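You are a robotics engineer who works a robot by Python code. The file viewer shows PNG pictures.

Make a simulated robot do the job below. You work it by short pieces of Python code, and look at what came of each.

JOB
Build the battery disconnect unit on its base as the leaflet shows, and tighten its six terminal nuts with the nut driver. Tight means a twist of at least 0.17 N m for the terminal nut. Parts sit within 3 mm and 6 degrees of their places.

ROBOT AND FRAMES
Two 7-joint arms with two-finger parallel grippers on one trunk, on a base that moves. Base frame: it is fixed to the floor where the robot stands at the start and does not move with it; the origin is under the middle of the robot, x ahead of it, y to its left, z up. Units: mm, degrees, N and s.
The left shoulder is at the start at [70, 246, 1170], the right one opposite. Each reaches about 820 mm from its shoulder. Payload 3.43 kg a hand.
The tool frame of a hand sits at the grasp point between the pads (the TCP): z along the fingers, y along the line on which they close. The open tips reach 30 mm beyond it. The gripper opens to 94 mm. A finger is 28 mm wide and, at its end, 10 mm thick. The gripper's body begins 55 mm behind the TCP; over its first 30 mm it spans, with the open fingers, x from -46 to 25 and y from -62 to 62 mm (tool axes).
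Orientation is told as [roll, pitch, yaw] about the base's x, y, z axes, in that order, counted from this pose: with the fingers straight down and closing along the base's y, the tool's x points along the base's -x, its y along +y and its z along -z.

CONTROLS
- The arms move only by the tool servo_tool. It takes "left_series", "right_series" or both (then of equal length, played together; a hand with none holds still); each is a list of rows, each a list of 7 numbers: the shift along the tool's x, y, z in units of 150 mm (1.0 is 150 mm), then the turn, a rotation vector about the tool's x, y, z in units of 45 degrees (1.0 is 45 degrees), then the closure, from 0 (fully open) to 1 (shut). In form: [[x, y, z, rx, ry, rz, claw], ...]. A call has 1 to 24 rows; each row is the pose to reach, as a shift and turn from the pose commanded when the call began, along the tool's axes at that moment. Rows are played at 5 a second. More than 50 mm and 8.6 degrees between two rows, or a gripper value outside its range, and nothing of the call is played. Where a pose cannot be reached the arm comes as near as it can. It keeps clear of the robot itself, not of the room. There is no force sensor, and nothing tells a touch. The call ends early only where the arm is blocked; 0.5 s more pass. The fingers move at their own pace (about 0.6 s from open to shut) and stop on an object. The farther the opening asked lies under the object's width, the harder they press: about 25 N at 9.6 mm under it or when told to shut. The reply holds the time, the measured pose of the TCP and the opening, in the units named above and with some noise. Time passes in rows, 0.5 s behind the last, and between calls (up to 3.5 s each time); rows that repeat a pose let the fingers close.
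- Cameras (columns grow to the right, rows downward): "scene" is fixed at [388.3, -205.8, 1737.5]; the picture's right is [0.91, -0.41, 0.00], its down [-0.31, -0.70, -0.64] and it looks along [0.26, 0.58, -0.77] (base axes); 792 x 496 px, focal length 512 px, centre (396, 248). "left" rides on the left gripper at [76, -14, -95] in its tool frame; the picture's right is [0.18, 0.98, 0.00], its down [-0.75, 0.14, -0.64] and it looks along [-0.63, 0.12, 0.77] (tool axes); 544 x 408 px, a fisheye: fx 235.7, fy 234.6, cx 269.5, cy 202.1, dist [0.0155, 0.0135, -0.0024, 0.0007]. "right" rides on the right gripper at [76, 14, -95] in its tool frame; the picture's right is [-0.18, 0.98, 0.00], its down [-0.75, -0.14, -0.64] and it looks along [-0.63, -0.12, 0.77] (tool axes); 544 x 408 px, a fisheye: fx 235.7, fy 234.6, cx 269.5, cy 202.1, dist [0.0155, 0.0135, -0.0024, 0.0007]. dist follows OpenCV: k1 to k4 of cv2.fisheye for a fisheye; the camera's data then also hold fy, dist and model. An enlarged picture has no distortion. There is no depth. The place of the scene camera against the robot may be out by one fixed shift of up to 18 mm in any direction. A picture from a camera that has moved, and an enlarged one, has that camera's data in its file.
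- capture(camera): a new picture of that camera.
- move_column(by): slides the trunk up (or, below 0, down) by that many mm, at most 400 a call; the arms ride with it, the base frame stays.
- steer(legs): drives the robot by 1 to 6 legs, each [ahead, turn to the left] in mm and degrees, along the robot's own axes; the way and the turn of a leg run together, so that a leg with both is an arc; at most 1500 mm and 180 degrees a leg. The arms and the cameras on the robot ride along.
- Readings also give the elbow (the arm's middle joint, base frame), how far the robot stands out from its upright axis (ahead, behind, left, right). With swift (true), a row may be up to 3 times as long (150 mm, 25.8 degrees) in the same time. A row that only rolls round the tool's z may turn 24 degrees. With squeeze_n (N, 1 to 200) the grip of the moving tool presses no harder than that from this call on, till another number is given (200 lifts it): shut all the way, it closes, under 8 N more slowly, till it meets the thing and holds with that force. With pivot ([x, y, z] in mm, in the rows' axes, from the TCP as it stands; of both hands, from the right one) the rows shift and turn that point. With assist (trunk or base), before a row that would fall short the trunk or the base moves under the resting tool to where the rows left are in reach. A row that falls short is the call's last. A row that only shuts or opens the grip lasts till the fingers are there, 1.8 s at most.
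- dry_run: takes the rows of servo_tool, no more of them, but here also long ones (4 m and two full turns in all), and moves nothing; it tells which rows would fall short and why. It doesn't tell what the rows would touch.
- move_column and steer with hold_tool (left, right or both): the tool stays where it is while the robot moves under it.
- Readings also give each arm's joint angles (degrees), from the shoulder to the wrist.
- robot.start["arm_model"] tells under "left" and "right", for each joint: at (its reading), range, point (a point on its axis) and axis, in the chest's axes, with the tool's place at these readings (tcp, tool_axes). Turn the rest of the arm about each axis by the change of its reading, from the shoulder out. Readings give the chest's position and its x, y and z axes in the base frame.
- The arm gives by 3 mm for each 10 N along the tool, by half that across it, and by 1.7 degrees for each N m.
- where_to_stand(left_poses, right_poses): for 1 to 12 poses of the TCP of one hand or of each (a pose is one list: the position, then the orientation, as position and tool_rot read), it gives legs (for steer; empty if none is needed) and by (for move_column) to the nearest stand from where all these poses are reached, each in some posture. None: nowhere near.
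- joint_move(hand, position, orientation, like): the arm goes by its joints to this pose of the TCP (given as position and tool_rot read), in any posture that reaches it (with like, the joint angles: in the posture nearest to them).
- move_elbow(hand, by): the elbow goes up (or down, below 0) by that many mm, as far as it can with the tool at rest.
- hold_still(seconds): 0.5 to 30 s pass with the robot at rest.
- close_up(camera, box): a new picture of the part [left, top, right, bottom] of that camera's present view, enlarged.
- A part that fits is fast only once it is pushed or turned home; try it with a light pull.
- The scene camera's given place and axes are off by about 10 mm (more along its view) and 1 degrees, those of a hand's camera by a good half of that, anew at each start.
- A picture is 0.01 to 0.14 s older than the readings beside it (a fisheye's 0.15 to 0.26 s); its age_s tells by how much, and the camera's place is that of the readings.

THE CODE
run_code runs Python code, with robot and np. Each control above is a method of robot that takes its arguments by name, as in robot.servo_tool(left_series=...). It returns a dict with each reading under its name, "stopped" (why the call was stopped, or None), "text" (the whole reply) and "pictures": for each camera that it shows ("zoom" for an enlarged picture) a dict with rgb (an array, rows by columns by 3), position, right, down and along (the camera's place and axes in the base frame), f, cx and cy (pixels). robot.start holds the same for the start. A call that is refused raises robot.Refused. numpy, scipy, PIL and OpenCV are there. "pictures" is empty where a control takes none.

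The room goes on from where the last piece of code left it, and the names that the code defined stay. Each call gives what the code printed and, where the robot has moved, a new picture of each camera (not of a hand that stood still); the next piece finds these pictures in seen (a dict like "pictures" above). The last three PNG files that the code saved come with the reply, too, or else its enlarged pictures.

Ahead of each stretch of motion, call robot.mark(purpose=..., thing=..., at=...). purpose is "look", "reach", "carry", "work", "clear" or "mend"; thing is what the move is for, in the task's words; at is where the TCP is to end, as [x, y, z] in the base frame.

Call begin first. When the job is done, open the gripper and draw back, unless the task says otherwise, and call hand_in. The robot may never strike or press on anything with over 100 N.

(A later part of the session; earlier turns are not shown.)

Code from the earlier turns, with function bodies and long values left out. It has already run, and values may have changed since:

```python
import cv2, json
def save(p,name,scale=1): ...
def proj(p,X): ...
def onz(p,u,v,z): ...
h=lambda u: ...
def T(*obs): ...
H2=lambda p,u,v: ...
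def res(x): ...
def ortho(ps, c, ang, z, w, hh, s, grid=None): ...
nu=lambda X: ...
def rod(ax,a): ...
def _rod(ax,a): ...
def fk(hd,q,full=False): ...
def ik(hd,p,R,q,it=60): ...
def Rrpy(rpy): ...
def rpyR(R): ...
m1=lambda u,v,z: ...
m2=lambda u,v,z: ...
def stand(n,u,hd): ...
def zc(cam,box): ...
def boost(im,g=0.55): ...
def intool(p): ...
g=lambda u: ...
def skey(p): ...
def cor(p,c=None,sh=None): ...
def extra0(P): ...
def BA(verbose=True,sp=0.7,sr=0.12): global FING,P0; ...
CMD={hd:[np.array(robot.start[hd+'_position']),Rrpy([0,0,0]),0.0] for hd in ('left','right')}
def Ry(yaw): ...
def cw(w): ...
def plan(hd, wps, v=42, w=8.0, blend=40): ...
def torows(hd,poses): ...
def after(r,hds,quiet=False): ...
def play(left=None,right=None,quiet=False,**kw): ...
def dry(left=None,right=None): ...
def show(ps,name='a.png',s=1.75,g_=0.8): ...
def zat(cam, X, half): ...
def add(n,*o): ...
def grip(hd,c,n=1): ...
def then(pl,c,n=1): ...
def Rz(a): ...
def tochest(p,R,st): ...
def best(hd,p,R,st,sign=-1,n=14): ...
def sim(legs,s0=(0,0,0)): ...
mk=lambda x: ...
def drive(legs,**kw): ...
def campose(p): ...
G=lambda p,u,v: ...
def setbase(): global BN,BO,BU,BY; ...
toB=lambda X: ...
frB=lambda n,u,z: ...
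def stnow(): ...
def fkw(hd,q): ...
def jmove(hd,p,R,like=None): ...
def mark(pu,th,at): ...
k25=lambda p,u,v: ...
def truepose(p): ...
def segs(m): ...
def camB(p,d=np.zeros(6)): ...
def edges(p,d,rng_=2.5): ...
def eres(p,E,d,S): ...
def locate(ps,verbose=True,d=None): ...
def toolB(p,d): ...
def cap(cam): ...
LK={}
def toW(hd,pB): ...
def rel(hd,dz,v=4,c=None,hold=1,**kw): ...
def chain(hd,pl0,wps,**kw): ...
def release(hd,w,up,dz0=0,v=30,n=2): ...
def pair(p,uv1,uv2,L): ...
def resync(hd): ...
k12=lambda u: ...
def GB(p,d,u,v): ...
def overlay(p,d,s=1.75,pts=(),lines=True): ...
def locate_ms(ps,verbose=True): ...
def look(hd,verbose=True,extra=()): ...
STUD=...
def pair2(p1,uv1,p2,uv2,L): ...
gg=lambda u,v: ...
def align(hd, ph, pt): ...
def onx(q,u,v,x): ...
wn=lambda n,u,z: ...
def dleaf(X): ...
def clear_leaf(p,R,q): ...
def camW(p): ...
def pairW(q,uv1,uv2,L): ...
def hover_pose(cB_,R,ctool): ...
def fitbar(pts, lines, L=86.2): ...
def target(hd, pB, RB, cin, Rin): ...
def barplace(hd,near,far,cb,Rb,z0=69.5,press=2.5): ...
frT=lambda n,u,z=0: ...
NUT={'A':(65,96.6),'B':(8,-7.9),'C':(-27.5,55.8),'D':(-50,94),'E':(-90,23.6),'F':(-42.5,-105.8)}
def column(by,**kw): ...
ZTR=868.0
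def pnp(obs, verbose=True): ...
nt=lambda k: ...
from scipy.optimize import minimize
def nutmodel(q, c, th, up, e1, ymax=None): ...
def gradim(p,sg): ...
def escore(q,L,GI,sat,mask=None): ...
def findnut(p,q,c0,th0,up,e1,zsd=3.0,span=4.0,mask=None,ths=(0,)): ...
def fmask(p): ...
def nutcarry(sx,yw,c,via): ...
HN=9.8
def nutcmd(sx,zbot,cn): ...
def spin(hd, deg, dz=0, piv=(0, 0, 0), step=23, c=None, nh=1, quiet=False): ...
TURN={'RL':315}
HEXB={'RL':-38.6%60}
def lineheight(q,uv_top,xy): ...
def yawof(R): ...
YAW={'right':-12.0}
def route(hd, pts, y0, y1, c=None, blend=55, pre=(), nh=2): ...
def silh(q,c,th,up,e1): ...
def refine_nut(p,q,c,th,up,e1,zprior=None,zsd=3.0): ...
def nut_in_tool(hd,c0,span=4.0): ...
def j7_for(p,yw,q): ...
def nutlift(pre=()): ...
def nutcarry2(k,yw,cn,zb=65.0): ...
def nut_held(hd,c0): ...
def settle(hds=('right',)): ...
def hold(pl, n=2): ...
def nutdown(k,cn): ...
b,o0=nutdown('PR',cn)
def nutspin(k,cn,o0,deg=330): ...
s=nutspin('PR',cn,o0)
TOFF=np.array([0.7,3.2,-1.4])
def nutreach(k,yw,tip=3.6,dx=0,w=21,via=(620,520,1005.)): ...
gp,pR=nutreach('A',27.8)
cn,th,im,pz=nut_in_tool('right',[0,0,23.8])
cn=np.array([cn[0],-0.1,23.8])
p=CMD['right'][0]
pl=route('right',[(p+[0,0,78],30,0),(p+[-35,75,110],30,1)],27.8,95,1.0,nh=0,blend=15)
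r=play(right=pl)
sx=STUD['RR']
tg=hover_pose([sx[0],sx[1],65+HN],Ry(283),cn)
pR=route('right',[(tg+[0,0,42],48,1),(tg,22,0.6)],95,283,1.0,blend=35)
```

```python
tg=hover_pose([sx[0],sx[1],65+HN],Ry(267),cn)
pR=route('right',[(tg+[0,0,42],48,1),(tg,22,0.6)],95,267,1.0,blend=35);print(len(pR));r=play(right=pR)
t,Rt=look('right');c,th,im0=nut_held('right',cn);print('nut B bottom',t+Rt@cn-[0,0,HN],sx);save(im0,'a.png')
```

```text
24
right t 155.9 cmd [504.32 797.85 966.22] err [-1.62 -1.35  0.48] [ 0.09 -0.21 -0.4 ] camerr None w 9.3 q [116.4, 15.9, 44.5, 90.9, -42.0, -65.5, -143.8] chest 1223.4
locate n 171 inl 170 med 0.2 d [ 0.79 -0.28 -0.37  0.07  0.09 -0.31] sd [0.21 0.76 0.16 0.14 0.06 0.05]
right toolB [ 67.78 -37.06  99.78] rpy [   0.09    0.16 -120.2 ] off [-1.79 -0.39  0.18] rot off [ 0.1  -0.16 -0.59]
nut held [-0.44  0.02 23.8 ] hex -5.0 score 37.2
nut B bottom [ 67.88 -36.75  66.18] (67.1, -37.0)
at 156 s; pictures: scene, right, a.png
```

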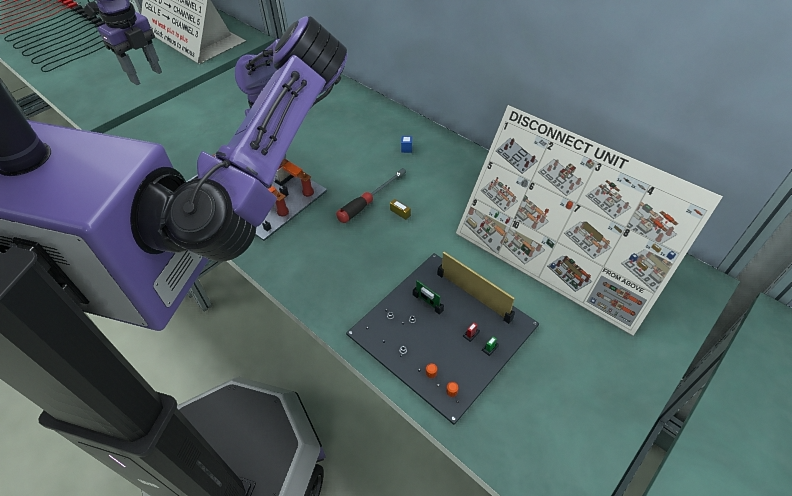

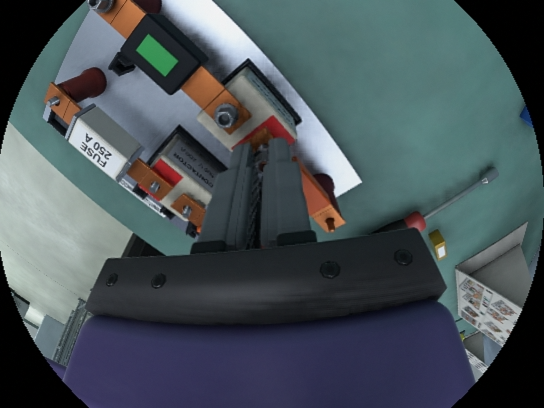

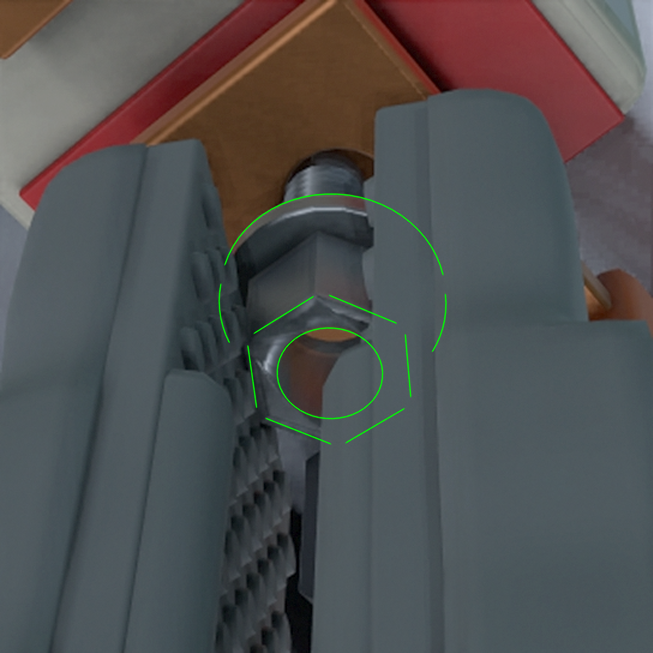

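```python
cn=np.array([-0.6,-0.05,24.1]);LK['right']['off'][2]=-0.8
b,o0=nutdown('RR',cn)
assert 55.3<b[2]<57.5
s=nutspin('RR',cn,o0,320)
```

```text
right t 157.2 cmd [503.74 798.14 954.12] err [-0.94 -1.64  3.78] [ 0.28 -0.32 -0.3 ] camerr None w 9.3 q [115.5, 15.4, 44.1, 90.4, -42.9, -64.4, -143.9] chest 1224.3
locate n 170 inl 170 med 0.15 d [-0.11  0.06 -0.96  0.07 -0.01 -0.02] sd [0.21 0.61 0.16 0.11 0.07 0.05]
right toolB [ 66.79 -37.4   90.6 ] rpy [   0.3     0.27 -119.9 ] off [-2.37 -1.25  3.09] rot off [ 0.09 -0.4  -0.28]
nut B bottom [ 66.62 -37.86  56.69] (67.1, -37.0)
pivot [ 0.39 -0.06 24.1 ]
right t 160.9 cmd [503.71 798.2  954.12] err [-2.11 -1.8   3.08] [ 0.02 -0.36  0.2 ] camerr None w 9.3 q [131.3, -14.6, 13.3, 90.3, 10.4, -45.7, 135.3] chest 1224.4
right t 161.7 cmd [503.71 798.2  958.66] err [-1.91 -1.7  -1.26] [-0.04 -0.28  0.2 ] camerr None w 9.3 q [131.6, -14.6, 13.3, 90.5, 10.6, -45.8, 135.4] chest 1223.1
locate n 260 inl 255 med 0.2 d [-1.62 -0.97 -0.67  0.    0.09  0.07] sd [0.18 0.16 0.11 0.05 0.05 0.02]
right toolB [ 66.93 -36.89  89.02] rpy [  0.11  -0.17 -79.39] off [-2.24 -0.81 -3.02] rot off [-0.15 -0.14  0.22]
sank 1.56 after pull 1.58
at 162 s; pictures: scene, right
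```

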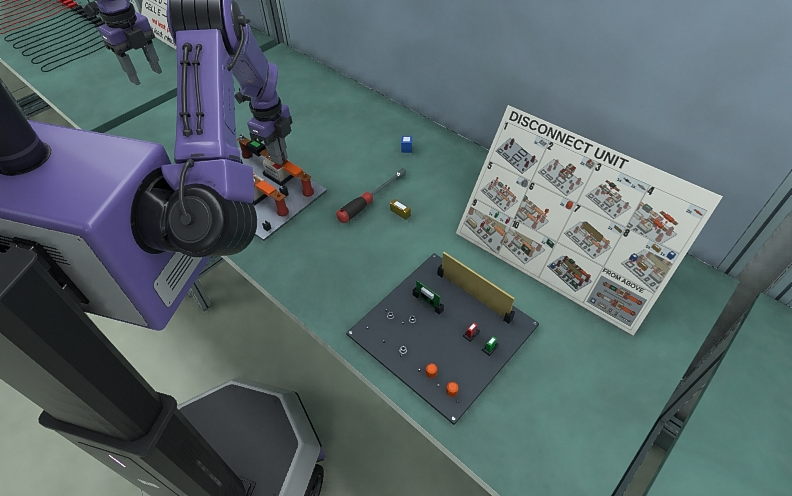

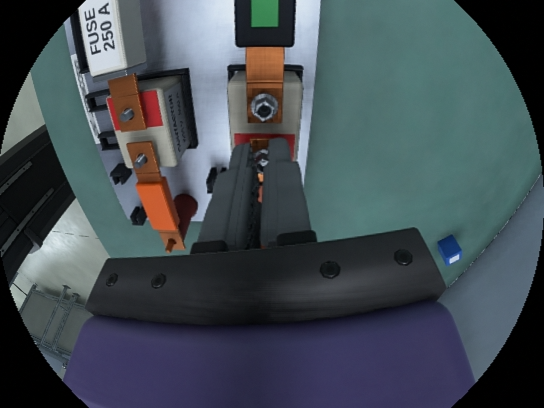

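```python
def nut_on_stud(hd,k,z0=65.0,th0=None,half=34,d=None):
    d=LK[hd]['d'] if d is None else d;p=zat(hd,frB(*STUD[k],60),half);q=camB(p,d);GI=gradim(p,1.2);up=np.array([0,0,1.]);e1=np.array([1.,0,0])
    f=lambda x:-escore(q,nutmodel(q,np.array([STUD[k][0]+x[2],STUD[k][1]+x[3],x[0]]),x[1],up,e1),GI,0.06)+(x[2]**2+x[3]**2)/0.12**2
    cand=sorted((f([z,t,0,0]),z,t) for z in np.arange(62,68,0.2) for t in (np.arange(0,60,5) if th0 is None else [th0]))[:3]
    s=min((minimize(f,[z,t,0,0],method='Nelder-Mead',options=dict(initial_simplex=np.array([z,t,0,0])+np.vstack([np.zeros(4),np.diag([.2,3,.1,.1])]),xatol=0.02,fatol=0.02)) for _,z,t in cand),key=lambda s:s.fun);x=s.x
    im=np.ascontiguousarray(cv2.resize(boost(p['rgb'],0.7),None,fx=1.2,fy=1.2,interpolation=cv2.INTER_CUBIC))
    for X in nutmodel(q,np.array([STUD[k][0]+x[2],STUD[k][1]+x[3],x[0]]),x[1],up,e1): cv2.polylines(im,[(((proj(q,X)+.5)*1.2-.5)*16).astype(np.int32)],False,(0,255,0),1,cv2.LINE_AA,4)
    print(k,'top z',round(x[0],2),'hex',round(x[1]%60,1),'dxy',x[2:],'score',round(-s.fun));return x,im
x,ima=nut_on_stud('right','RL');print(HEXB)
mark('clear','terminal nut',CMD['right'][0]+[0,0,40]);r=release('right',20,42,-2.2,v=30)
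gp,pR=nutreach('C',24.8);mark('reach','terminal nut',gp);print(len(pR));dry(right=pR)
r=play(right=pR)
cn,th,im,pz=nut_in_tool('right',[0,0,24.3]);save(np.hstack([ima,im]),'a.png')
```

```text
RL top z 66.96 hex 23.6 dxy [ 0.05 -0.01] score 97
{'RL': 21.4, 'PR': np.float64(0.4882927044271881), 'RR': np.float64(40.60709581037922)}
right t 163.2 cmd [503.71 798.2  998.46] err [-0.11 -1.2   0.94] [-0.12 -0.34  0.2 ] camerr None w 20.5 q [137.2, -13.6, 14.5, 91.6, 12.7, -51.1, 136.5] chest 1223.2
19
dry 19 every row is in reach
right t 167.2 cmd [615.65 284.38 900.2 ] err [-2.25 -0.28  0.9 ] [-0.09 -0.04 -0.2 ] camerr None w 20.5 q [157.4, 36.4, -55.8, 131.0, 6.2, -8.1, -39.8] chest 1223.5
nut in tool [-0.52 -0.19 24.28] hex -2.8 score 101
at 167 s; pictures: scene, right, a.png
```

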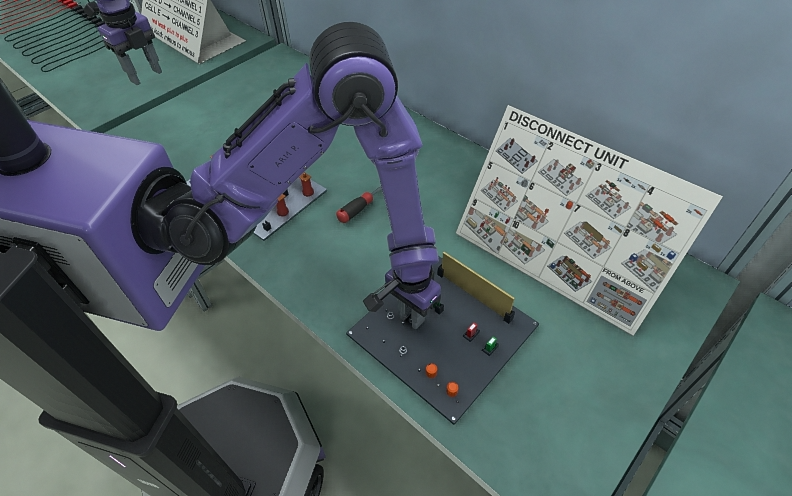

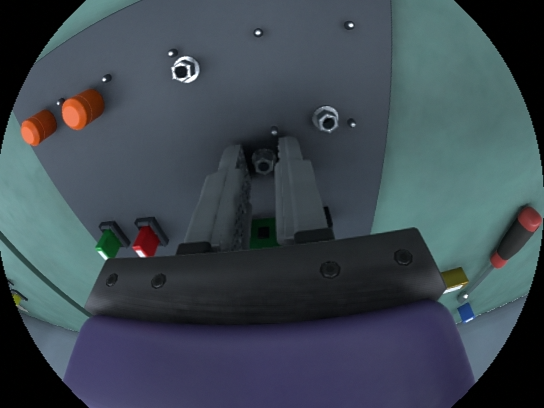

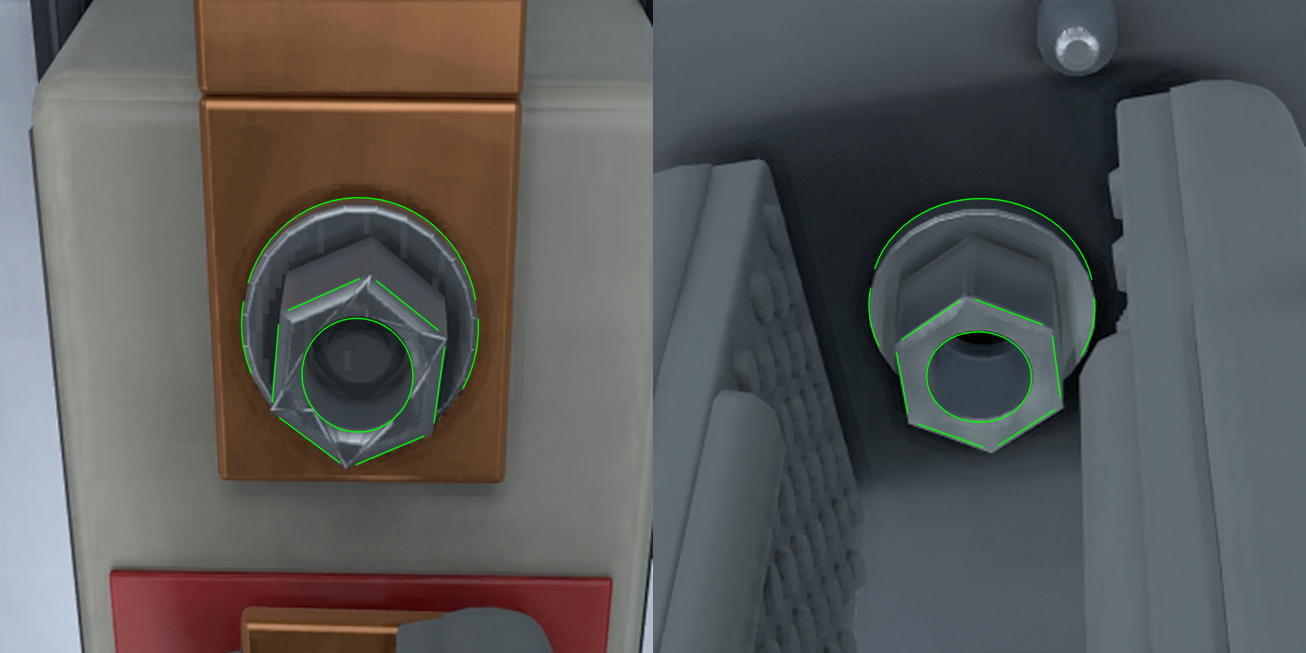

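```python
cn=np.array([cn[0]-0.3,-0.1,24.2]);p=CMD['right'][0]
r=play(right=grip('right',1.0,2));assert 8<r['right_gripper_width']<11
def carrynut(k,cn,y1,turn1=45):
    p=CMD['right'][0];y0=YAW['right'];sx=STUD[k];mark('carry','terminal nut',frB(*sx,90))
    pl=route('right',[(p+[0,0,45],28,0),(p+[10,30,100],30,1)],y0,y0+turn1,1.0,nh=0,blend=15);play(right=pl)
    tg=hover_pose([sx[0],sx[1],65+HN],Ry(y1),cn)
    pR=route('right',[([600,560,1005],48,1),(tg+[0,0,40],48,1),(tg,20,0.3)],y0+turn1,y1,1.0,blend=40);print(len(pR));d=dry(right=pR)
    assert 'every row' in d['text'];play(right=pR)
    t,Rt=look('right');c,th,im0=nut_held('right',cn);print('nut B bottom',t+Rt@cn-[0,0,HN],sx);save(im0,'a.png');return c
off=np.array([-2.3,-0.6,-0.8])
c=carrynut('PF',cn,250,55)
```

```text
right t 167.9 cmd [615.65 284.38 900.2 ] err [-2.15 -0.18  0.7 ] [-0.09 -0.04 -0.2 ] camerr None w 9.4 q [157.4, 36.4, -55.8, 130.9, 6.2, -8.1, -39.8] chest 1223.5
right t 170.6 cmd [ 625.65  314.38 1000.2 ] err [-1.45 -1.18  0.6 ] [-0.02 -0.1   0.1 ] camerr None w 9.4 q [168.0, 16.4, -55.4, 136.0, 8.9, -27.4, -81.7] chest 1223.4
25
dry 25 every row is in reach
right t 173.6 cmd [ 526.63  662.14 1005.44] err [-0.53 -1.44  0.26] [-0.13 -0.29  0.02] camerr None w 9.4 q [151.5, 0.8, 10.2, 120.3, -1.5, -37.3, -95.6] chest 1223.1
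right t 176.3 cmd [364.51 887.81 966.42] err [-1.01 -1.51 -0.72] [-0.26 -0.12  0.1 ] camerr None w 9.4 q [116.9, -14.9, 41.4, 71.6, -20.2, -65.0, -125.5] chest 1223.1
locate n 295 inl 294 med 0.28 d [-1.47  0.22  0.59 -0.03 -0.01 -0.18] sd [0.24 0.15 0.1  0.04 0.06 0.02]
right toolB [-18.65 105.89 100.28] rpy [   0.17   -0.04 -136.72] off [-3.52 -0.5   0.48] rot off [-0.16 -0.09 -0.1 ]
nut held [-0.95 -0.28 24.2 ] hex -3.9 score 30.4
nut B bottom [-19.28 105.33  66.28] (-18.1, 105.3)
at 176 s; pictures: scene, right, a.png
```

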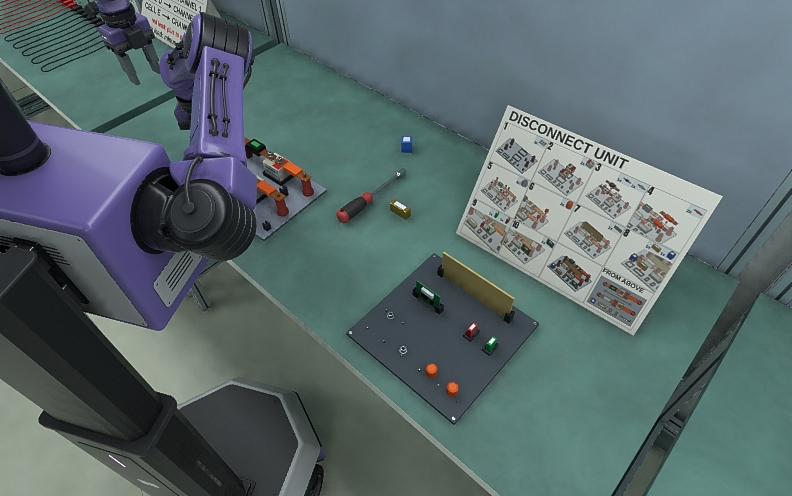

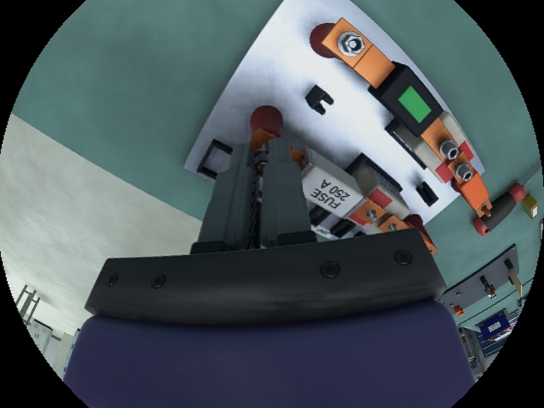

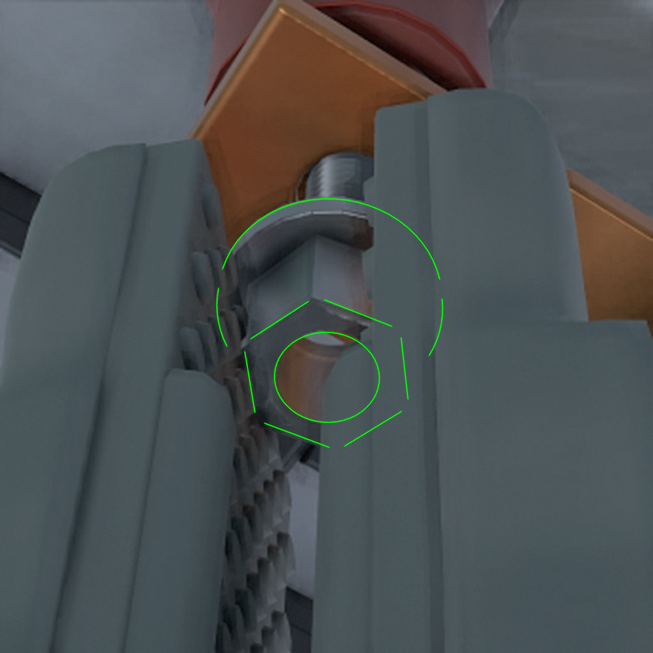

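```python
def maxspin(hd,cands):
    for deg in cands:
        rows=[[0.,0.,0.,0.,0.,float(deg*a/45),float(CMD[hd][2])] for a in np.linspace(0,1,17)[1:]]
        tx=robot.dry_run(**{hd+'_series':rows})['text']
        if 'every row' in tx: return deg
    print(tx);return None
cn=np.array([-0.9,-0.15,24.2]);LK['right']['off'][2]=-0.8
b,o0=nutdown('PF',cn)
assert 55.3<b[2]<57.5
m=maxspin('right',[370,355,340,325,310,295]);print(m)
s=nutspin('PF',cn,o0,m-10)
```

```text
right t 177.7 cmd [365.65 888.37 954.22] err [-0.95 -2.57  3.08] [-0.13 -0.06  0.1 ] camerr None w 9.4 q [114.7, -14.6, 41.8, 70.6, -22.2, -65.0, -125.0] chest 1223.2
locate n 275 inl 274 med 0.25 d [-3.41 -0.41 -1.89  0.14 -0.15  0.13] sd [0.31 0.2  0.13 0.06 0.08 0.02]
right toolB [-18.32 104.95  89.6 ] rpy [   0.11    0.22 -136.59] off [-4.45 -1.43  2.  ] rot off [ 0.07 -0.23  0.03]
nut B bottom [-18.98 104.47  55.59] (-18.1, 105.3)
295
pivot [ 0.31 -0.15 24.2 ]
right t 181.0 cmd [365.41 888.42 954.22] err [-2.01 -2.72  3.18] [-0.11 -0.16  0.5 ] camerr None w 9.4 q [117.9, -18.5, 36.2, 70.5, -13.7, -61.8, 154.2] chest 1224.0
right t 181.9 cmd [365.41 888.42 958.57] err [-2.01 -2.62 -1.17] [-0.36  0.01  0.2 ] camerr None w 9.4 q [118.0, -18.7, 36.2, 70.6, -13.5, -61.9, 154.4] chest 1224.5
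locate n 328 inl 328 med 0.33 d [-1.29 -0.62 -0.94  0.06 -0.03  0.09] sd [0.22 0.17 0.15 0.06 0.06 0.02]
right toolB [-17.85 105.76  88.94] rpy [ -0.19  -0.11 -61.35] off [-3.79 -0.77 -3.01] rot off [-0.19  0.11  0.27]
sank 0.65 after pull 0.66
at 182 s; pictures: scene, right
```

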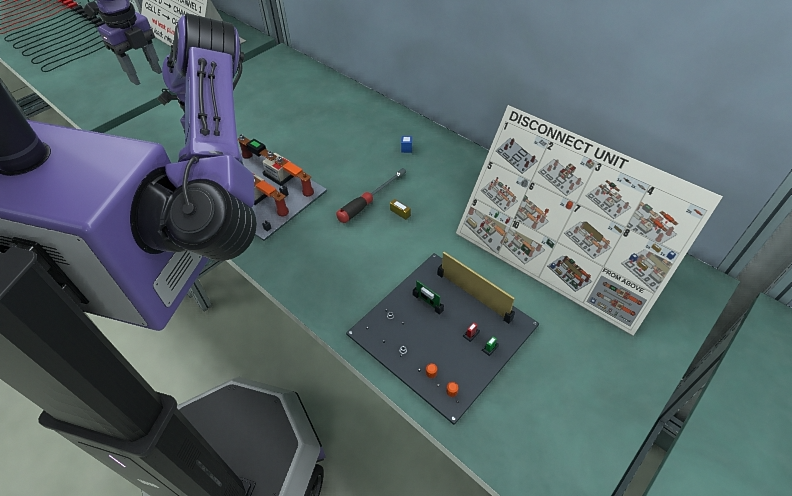

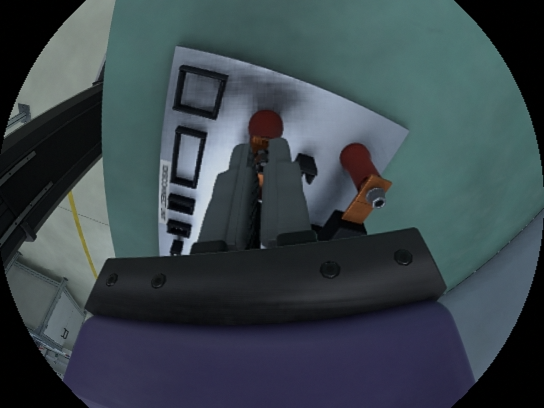

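```python
x,ima=nut_on_stud('right','PR')
mark('clear','terminal nut',CMD['right'][0]+[0,0,40]);r=release('right',20,42,-2.2,v=30)
gp,pR=nutreach('D',91.5,via=(600,540,1005.));mark('reach','terminal nut',gp);print(len(pR));d=dry(right=pR)
if 'every row' in d['text']:
    r=play(right=pR)
    cn,th,im,pz=nut_in_tool('right',[0,0,24.3]);save(np.hstack([ima,im]),'a.png')
```

```text
PR top z 66.14 hex 1.4 dxy [0.13 0.2 ] score 88
right t 183.4 cmd [365.41 888.42 998.37] err [-0.51 -1.72 -1.17] [-0.03 -0.22  0.2 ] camerr None w 20.4 q [123.6, -17.2, 38.2, 72.8, -10.5, -65.1, 154.8] chest 1224.6
23
dry 23 right hand would fall short: row 15, 16 (row 15: joint 1, 4 at its end (1 is at the shoulder); short by 22.0 mm and 4.0 degrees; another posture of the arm reaches the last pose; with assist the robot looks for a place from which the rows are in reach)
at 183 s; pictures: scene, right, 536_zoom.png
```

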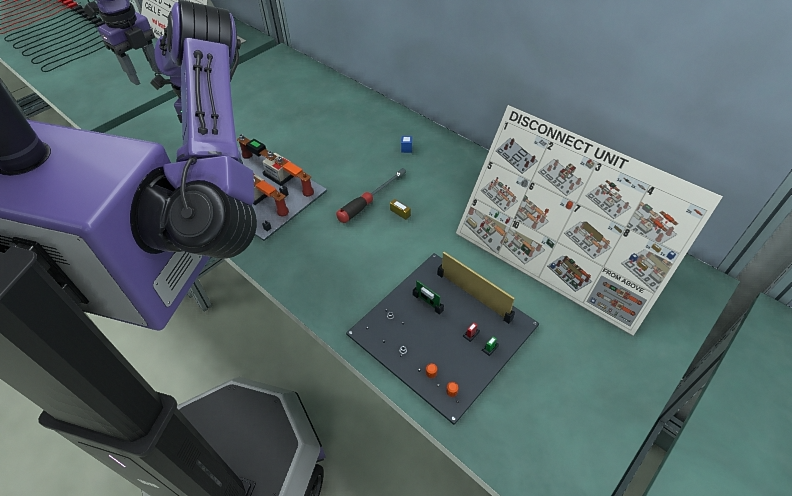

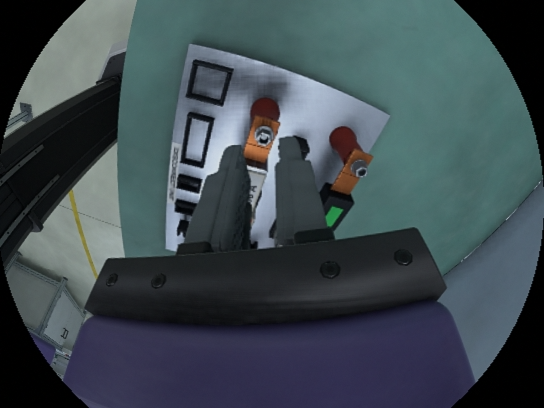

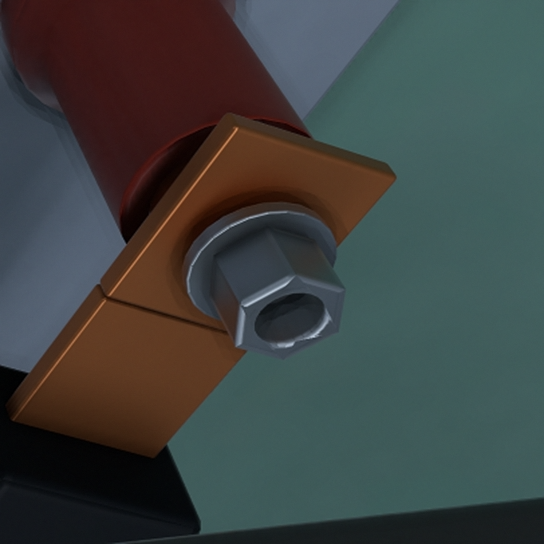

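```python
YAW['right']=yawof(CMD['right'][1]);y0=YAW['right'];print(y0)
def nutreach_low(k,yw,vias,tip=3.6,w=21):
    nw=frT(*NUT[k]);gp=np.array([nw[0],nw[1],ZTR+30+tip])+TOFF
    return gp,route('right',[(np.array(v,float),48,1) for v in vias]+[(gp+[0,0,34],40,1),(gp,16,0)],YAW['right'],yw,cw(w),blend=40)
gp,pR=nutreach_low('D',91.5,[(560,670,1000),(615,480,950)]);print(len(pR));d=dry(right=pR)
if 'every row' in d['text']:
    r=play(right=pR)
    cn,th,im,pz=nut_in_tool('right',[0,0,23.8]);save(im,'a.png')
```

```text
-34.99999999999997
21
dry 21 every row is in reach
right t 187.7 cmd [580.   310.92 900.2 ] err [-0.6  -1.82 -0.2 ] [-0.11  0.2   0.1 ] camerr None w 20.4 q [158.1, 34.9, -52.6, 138.5, -55.2, -2.3, -45.3] chest 1222.6
nut in tool [ 0.41  0.14 23.79] hex -1.6 score 79
at 188 s; pictures: scene, right, a.png
```

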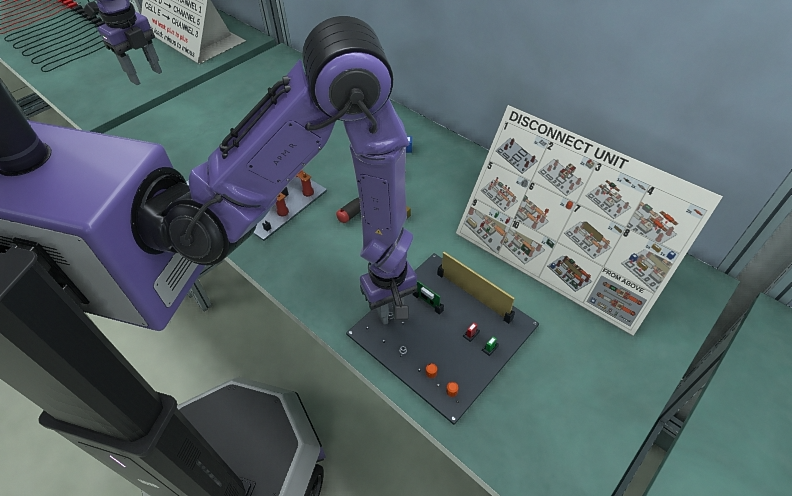

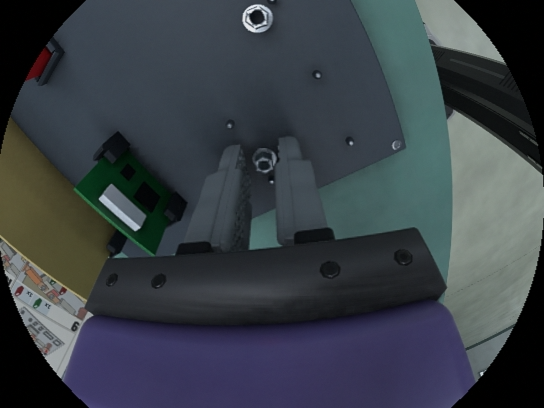

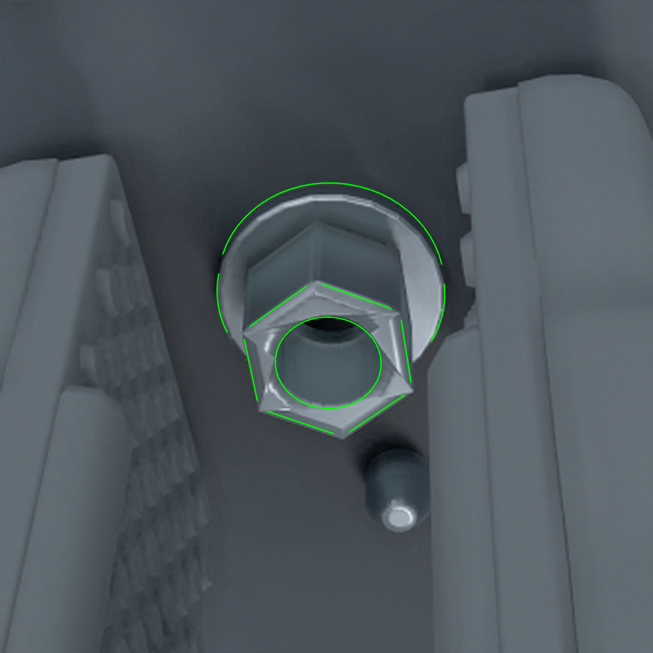

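```python
pin=onz(cor(intool(pz)),k12(399),k12(516),28.2);print('pin',pin)
YAW['right']=91.5+5;p=CMD['right'][0];R=Ry(96.5)
r=play(right=[(p,R,cw(20.5)),(p,R,1.0),(p,R,1.0)]);assert 8<r['right_gripper_width']<11
cn=np.array([cn[0]-0.3,-0.1,23.6])
def carrynut_low(k,cn,y1,vias,turn1=25):
    p=CMD['right'][0];y0=YAW['right'];sx=STUD[k];mark('carry','terminal nut',frB(*sx,90))
    tg=hover_pose([sx[0],sx[1],65+HN],Ry(y1),cn)
    pR=route('right',[(p+[0,0,32],20,0.3)]+[(np.array(v,float),48,1) for v in vias]+[(tg+[0,0,36],48,1),(tg,20,0.3)],y0,y1,1.0,blend=40);print(len(pR));d=dry(right=pR)
    assert 'every row' in d['text'];play(right=pR)
    t,Rt=look('right');c,th,im0=nut_held('right',cn);print('nut B bottom',t+Rt@cn-[0,0,HN],sx);save(im0,'a.png');return c
off=np.array([-3.0,-0.6,-0.5])
c=carrynut_low('FL',cn,262,[(610,470,955),(540,650,1005)])
```

```text
pin [-15.02   2.14  28.2 ]
right t 188.6 cmd [580.   310.92 900.2 ] err [-0.2  -1.42 -0.5 ] [-0.21  0.08 -0.2 ] camerr None w 8.9 q [158.1, 35.0, -52.5, 138.5, -57.6, -2.4, -47.8] chest 1222.6
25
dry 25 every row is in reach
right t 191.7 cmd [564.36 587.37 987.6 ] err [-0.96 -2.47 -0.4 ] [ 0.02 -0.3   0.19] camerr None w 8.9 q [151.5, 33.7, 8.6, 127.7, -47.0, -46.8, -78.7] chest 1222.3
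right t 194.5 cmd [413.86 790.58 965.52] err [ 0.44 -2.18 -2.12] [-0.04 -0.3   0.  ] camerr None w 8.9 q [118.2, 9.7, 48.4, 99.1, -45.2, -63.0, -125.3] chest 1222.2
locate n 411 inl 401 med 0.2 d [-1.97  0.76 -1.08 -0.17  0.19 -0.18] sd [0.15 0.11 0.06 0.03 0.04 0.02]
right toolB [-17.04  -3.84  98.27] rpy [   0.12   -0.17 -124.81] off [-2.46 -1.19 -0.63] rot off [-0.21 -0.01 -0.2 ]
nut held [-0.78 -0.31 23.59] hex -1.3 score 28.8
nut B bottom [-17.06  -3.78  64.87] (-17.6, -3.1)
at 194 s; pictures: scene, right, a.png
```

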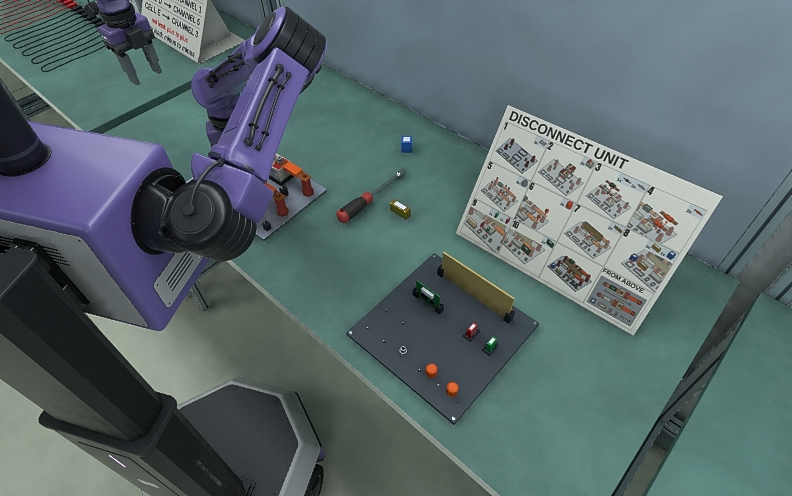

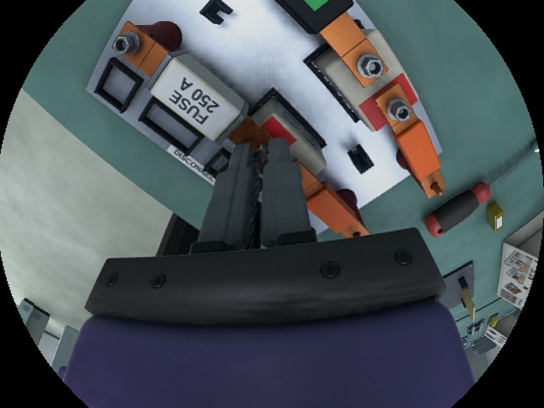

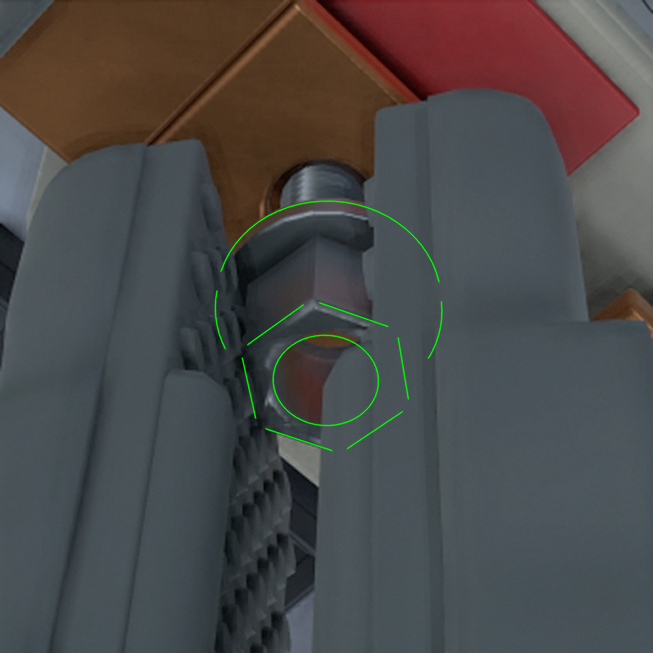

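```python
cn=np.array([-0.45,-0.15,23.2]);LK['right']['off'][2]=-1.2
b,o0=nutdown('FL',cn)
assert 55.3<b[2]<58.0
m=maxspin('right',[370,355,340,325,310,295]);print(m)
s=nutspin('FL',cn,o0,m-10)
```

```text
right t 195.7 cmd [413.2  791.49 953.62] err [-0.7  -2.49  3.38] [ 0.06 -0.31 -0.1 ] camerr None w 8.9 q [117.3, 9.1, 47.9, 98.6, -46.1, -62.0, -125.3] chest 1222.6
locate n 365 inl 365 med 0.18 d [-0.86  0.48  0.23 -0.3   0.22  0.05] sd [0.15 0.11 0.08 0.03 0.04 0.02]
right toolB [-17.57  -2.92  89.35] rpy [   0.17   -0.09 -124.63] off [-2.81 -1.39  2.35] rot off [-0.17 -0.08 -0.02]
nut B bottom [-17.92  -3.28  56.35] (-17.6, -3.1)
325
pivot [-0.12  0.01 23.2 ]
right t 199.4 cmd [412.99 791.51 953.62] err [-0.29 -3.41  3.08] [-0.08 -0.06  0.2 ] camerr None w 8.9 q [135.5, -16.3, 25.2, 98.4, -0.7, -41.7, 151.9] chest 1222.9
right t 200.2 cmd [412.99 791.51 958.24] err [-0.19 -3.31 -1.34] [-0.16 -0.12  0.1 ] camerr None w 8.9 q [135.8, -16.3, 25.2, 98.6, -0.6, -41.7, 152.0] chest 1223.7
locate n 504 inl 504 med 0.22 d [-0.67  0.58 -1.38 -0.05 -0.09  0.07] sd [0.14 0.12 0.04 0.03 0.04 0.01]
right toolB [-17.44  -2.86  88.25] rpy [ -0.17  -0.16 -79.42] off [-2.51 -1.44 -3.38] rot off [-0.19  0.14  0.19]
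sank 1.13 after pull 1.11
at 200 s; pictures: scene, right
```

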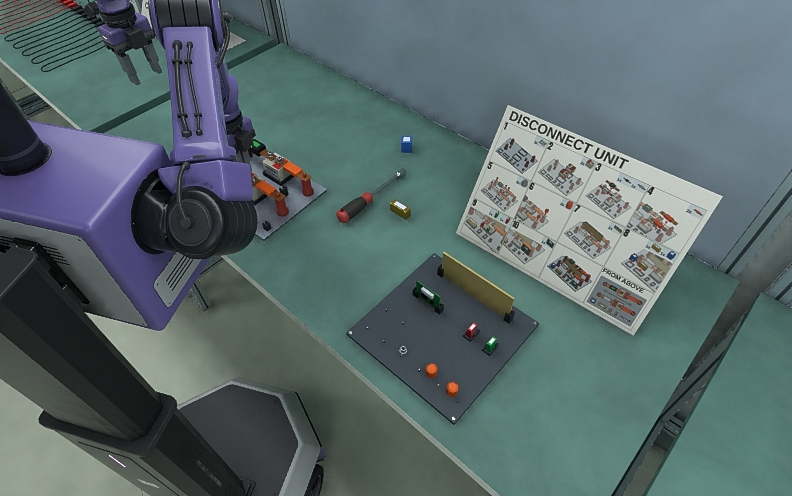

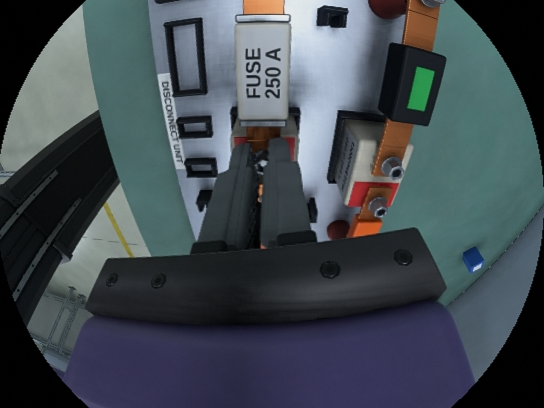

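```python
x,ima=nut_on_stud('right','RL');x,imb=nut_on_stud('right','RR');print(HEXB)
mark('clear','terminal nut',CMD['right'][0]+[0,0,40]);r=release('right',20,42,-2.2,v=30)
gp,pR=nutreach_low('E',50,[(560,660,1000),(620,470,950),(605,310,940)]);mark('reach','terminal nut',gp);print(len(pR));d=dry(right=pR)
if 'every row' in d['text']:
    r=play(right=pR)
    p0=cap('right');u,v=proj(cor(intool(p0)),np.array([0,0,27.5]));pz=zc('right',[u-34,v-34,u+34,v+34])
    cn,th,sc,im=findnut(pz,cor(intool(pz)),[0,0,23.6],22,[0,0,-1],[-1,0,0],zsd=0.1,span=3);print(cn,th,sc);save(np.hstack([ima,imb,im]),'a.png')
```

```text
RL top z 66.49 hex 22.1 dxy [-0.32 -0.33] score 83
RR top z 66.26 hex 41.4 dxy [-0.28 -0.21] score 85
{'RL': 21.4, 'PR': np.float64(0.4882927044271881), 'RR': np.float64(40.60709581037922), 'PF': np.float64(58.65276117263336), 'FL': np.float64(40.57650438785595)}
right t 201.8 cmd [412.99 791.51 998.04] err [ 0.41 -1.61 -0.24] [-0.08 -0.06  0.1 ] camerr None w 20.6 q [141.4, -14.1, 27.1, 99.9, 2.1, -47.1, 152.6] chest 1223.9
20
dry 20 every row is in reach
right t 206.1 cmd [570.82 230.61 900.2 ] err [ 0.98 -1.21 -0.6 ] [ 0.01 -0.14 -0.1 ] camerr None w 20.6 q [169.0, 39.7, -73.5, 135.5, 8.2, -4.0, -83.5] chest 1223.9
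[-0.68  0.   23.58] 24.725629564599416 96.25500807470799
at 206 s; pictures: scene, right, a.png
```

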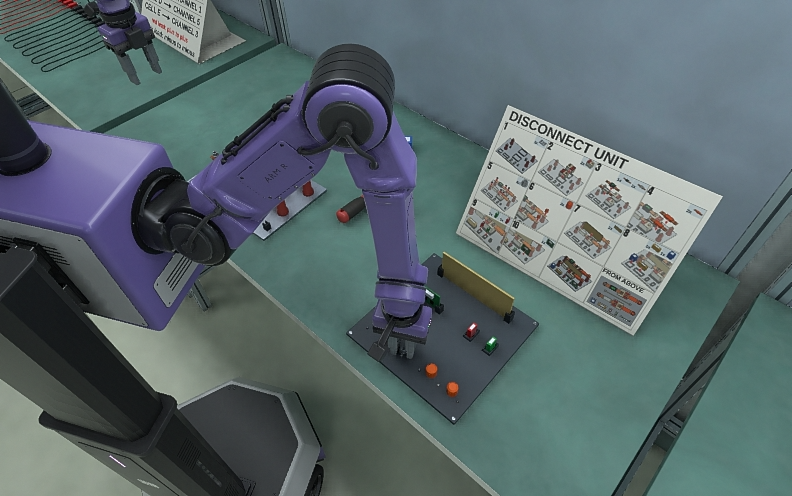

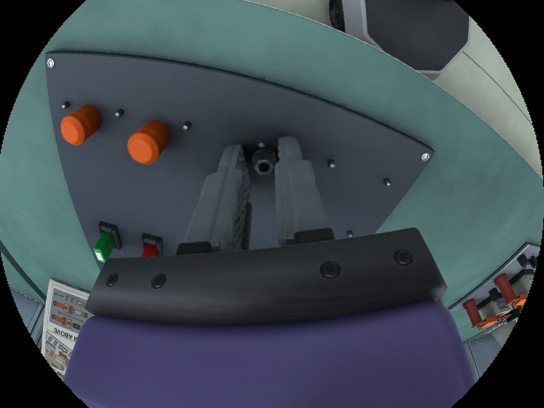

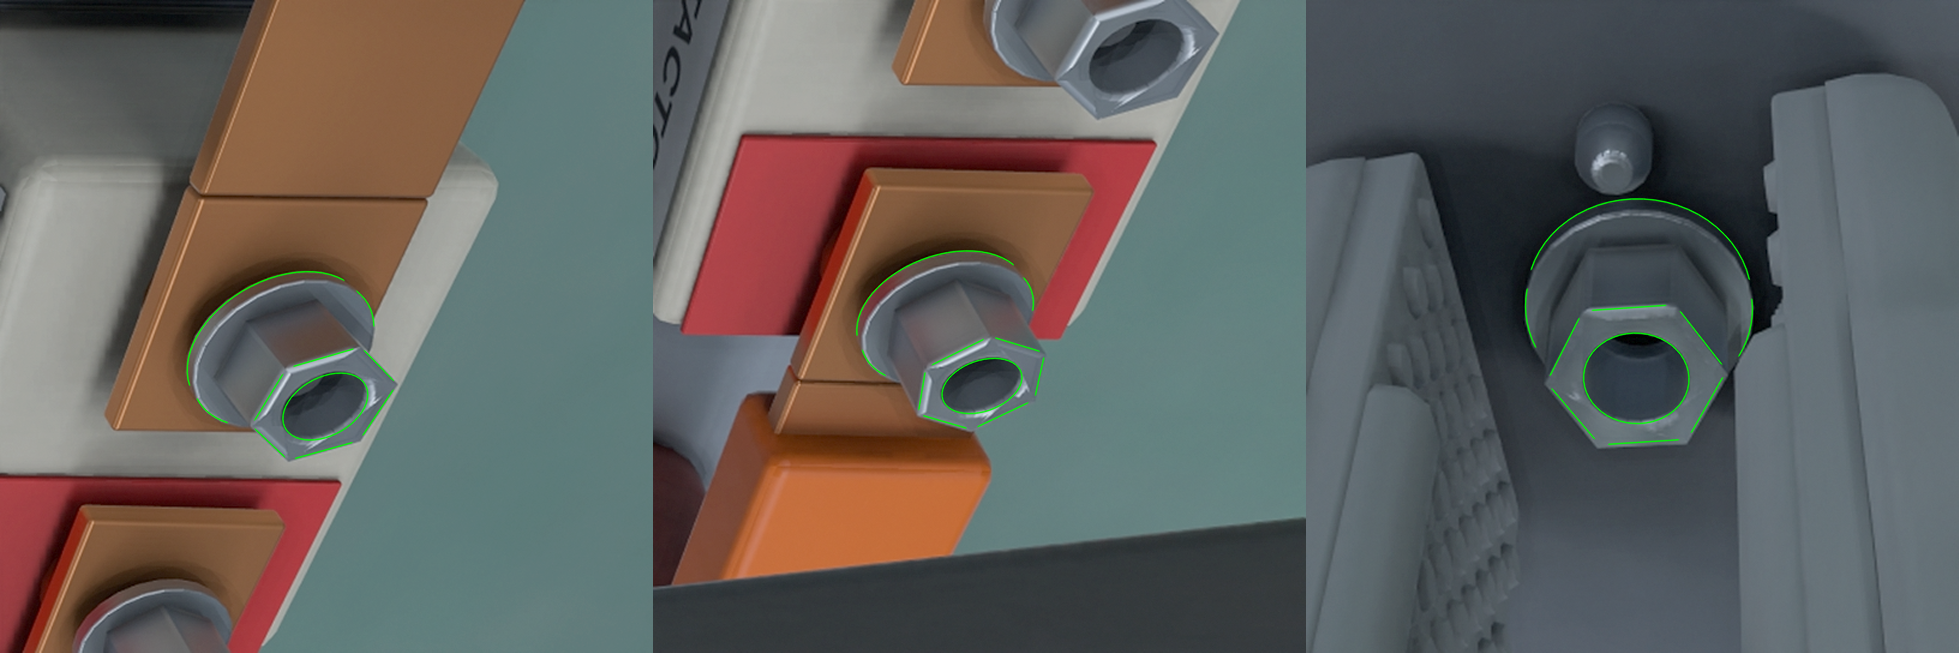

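```python
r=play(right=grip('right',1.0,2));assert 8<r['right_gripper_width']<12
cn=np.array([cn[0]-0.6,-0.1,23.3]);p=CMD['right'][0];sx=STUD['FR'];mark('carry','terminal nut',frB(*sx,90))
pl=route('right',[(p+[0,0,32],18,0.3),([607,315,942],25,1)],50,97,1.0,nh=0,blend=15);play(right=pl)
tg=hover_pose([sx[0],sx[1],65+HN],Ry(262),cn)
pR=route('right',[([615,470,955],48,1),([540,640,1005],48,1),(tg+[0,0,36],48,1),(tg,20,0.3)],97,262,1.0,blend=40);print(len(pR));d=dry(right=pR)
assert 'every row' in d['text'];play(right=pR)
t,Rt=look('right');p0=cap('right');u,v=proj(cor(intool(p0)),np.array([0,0,27.5]));pz=zc('right',[u-34,v-34,u+34,v+34])
c,th,sc,im=findnut(pz,cor(intool(pz)),cn,0,[0,0,-1],[-1,0,0],zsd=0.1,span=1.2,mask=fmask(pz),ths=(0,12,25));print(c,th,sc);print('nut B bottom',t+Rt@c-[0,0,HN],sx);save(im,'a.png')
```

```text
right t 206.8 cmd [570.82 230.61 900.2 ] err [ 1.18 -1.31 -0.9 ] [ 0.01 -0.14 -0.1 ] camerr None w 10.2 q [169.0, 39.7, -73.4, 135.4, 8.2, -4.0, -83.5] chest 1223.9
right t 209.1 cmd [607. 315. 942.] err [ 0.3 -2.  -0.2] [-0.27 -0.23 -0.3 ] camerr None w 10.2 q [162.5, 26.7, -53.4, 137.2, -1.7, -12.8, -96.7] chest 1223.5
24
dry 24 every row is in reach
right t 214.0 cmd [429.41 761.39 965.22] err [-0.31 -1.29 -1.12] [-0.21 -0.07 -0.2 ] camerr None w 10.2 q [131.6, 1.7, 33.8, 105.6, -30.3, -46.6, -141.8] chest 1223.6
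locate n 357 inl 353 med 0.25 d [-0.18 -1.97 -0.6   0.15  0.18 -0.22] sd [0.17 0.16 0.07 0.04 0.05 0.02]
right toolB [-16.11 -37.44  98.7 ] rpy [  -0.08    0.01 -125.02] off [-2.37 -1.74  0.1 ] rot off [ 0.05  0.06 -0.4 ]
[-1.19 -0.27 23.29] 27.3305333385535 33.52752387739591
nut B bottom [-17.04 -38.24  65.6 ] (-17.55, -37.3)
at 214 s; pictures: scene, right, a.png
```

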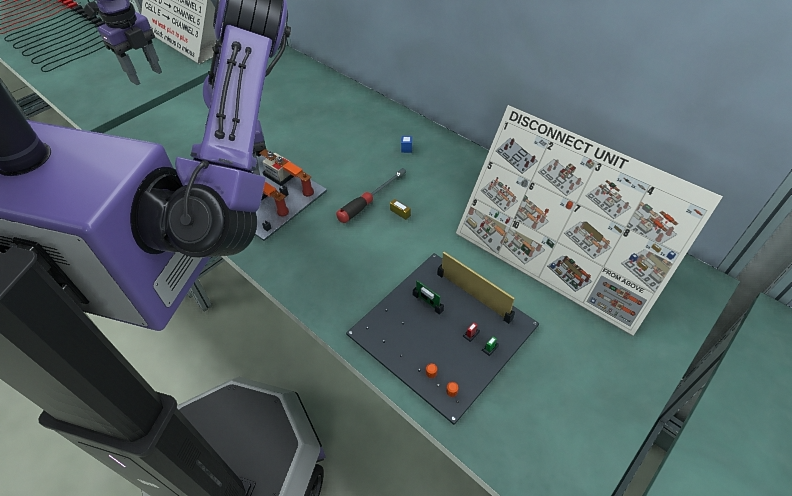

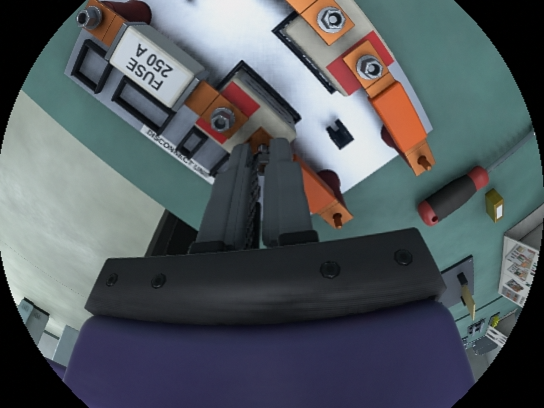

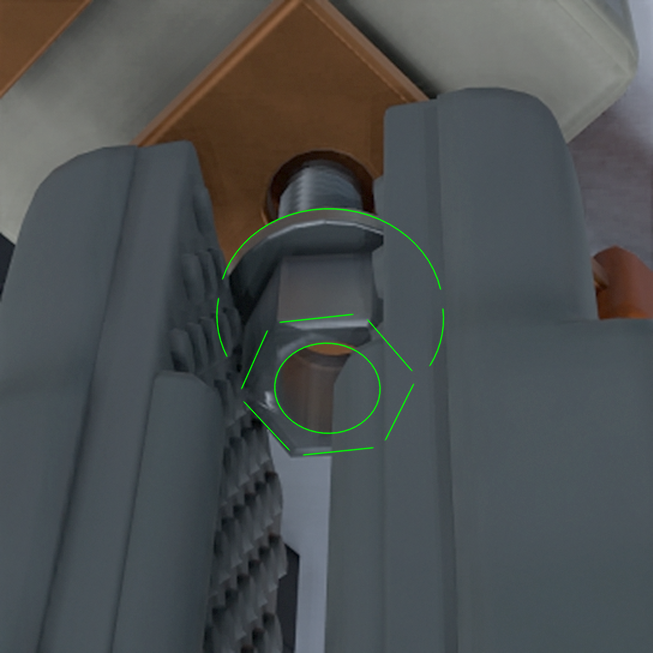

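```python
cn=np.array([-0.9,-0.2,22.9]);LK['right']['off'][2]=-1.0
b,o0=nutdown('FR',cn)
assert 55.3<b[2]<58.0
m=maxspin('right',[370,355,340,325,310,295]);print(m)
s=nutspin('FR',cn,o0,m-10)
x,ima=nut_on_stud('right','RL');x,imb=nut_on_stud('right','FL');print(HEXB,TURN)
save(np.hstack([ima,imb]),'a.png')
```

```text
right t 215.2 cmd [428.43 761.73 953.12] err [-0.53 -2.23  2.88] [-0.23 -0.17 -0.2 ] camerr None w 10.2 q [130.4, 0.9, 33.3, 105.0, -31.0, -45.6, -141.7] chest 1223.5
locate n 288 inl 288 med 0.21 d [-0.8  -0.37 -1.64 -0.16  0.16  0.02] sd [0.16 0.16 0.08 0.04 0.05 0.02]
right toolB [-16.93 -36.42  89.36] rpy [   0.13   -0.21 -124.77] off [-2.46 -1.46  2.86] rot off [-0.24  0.01 -0.15]
nut B bottom [-17.62 -37.14  56.66] (-17.55, -37.3)
340
pivot [-0.99 -0.06 22.9 ]
right t 219.1 cmd [427.93 761.72 953.12] err [ 0.37 -1.82  2.38] [-0.13  0.06  0.2 ] camerr None w 10.2 q [139.0, -15.4, 22.5, 105.0, 2.2, -37.2, 160.4] chest 1223.0
right t 219.9 cmd [427.93 761.72 958.  ] err [ 0.47 -1.62 -2.3 ] [-0.22  0.02  0.1 ] camerr None w 10.2 q [139.2, -15.3, 22.6, 105.2, 2.4, -37.4, 160.5] chest 1224.0
locate n 418 inl 418 med 0.2 d [-1.11 -0.05 -2.17 -0.04  0.02  0.06] sd [0.2  0.11 0.07 0.03 0.06 0.01]
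right toolB [-17.31 -36.21  88.2 ] rpy [ -0.03  -0.21 -94.51] off [-2.38 -1.46 -3.17] rot off [-0.21  0.05  0.11]
sank 1.18 after pull 1.16
RL top z 66.34 hex 23.1 dxy [-0.02 -0.07] score 55
FL top z 65.19 hex 40.7 dxy [0.07 0.02] score 93
{'RL': 21.4, 'PR': np.float64(0.4882927044271881), 'RR': np.float64(40.60709581037922), 'PF': np.float64(58.65276117263336), 'FL': np.float64(40.57650438785595), 'FR': np.float64(25.489614592069188)} {'RL': 315, 'PR': 330, 'RR': 320, 'PF': 285, 'FL': 315, 'FR': 330}
at 220 s; pictures: scene, right, a.png
```

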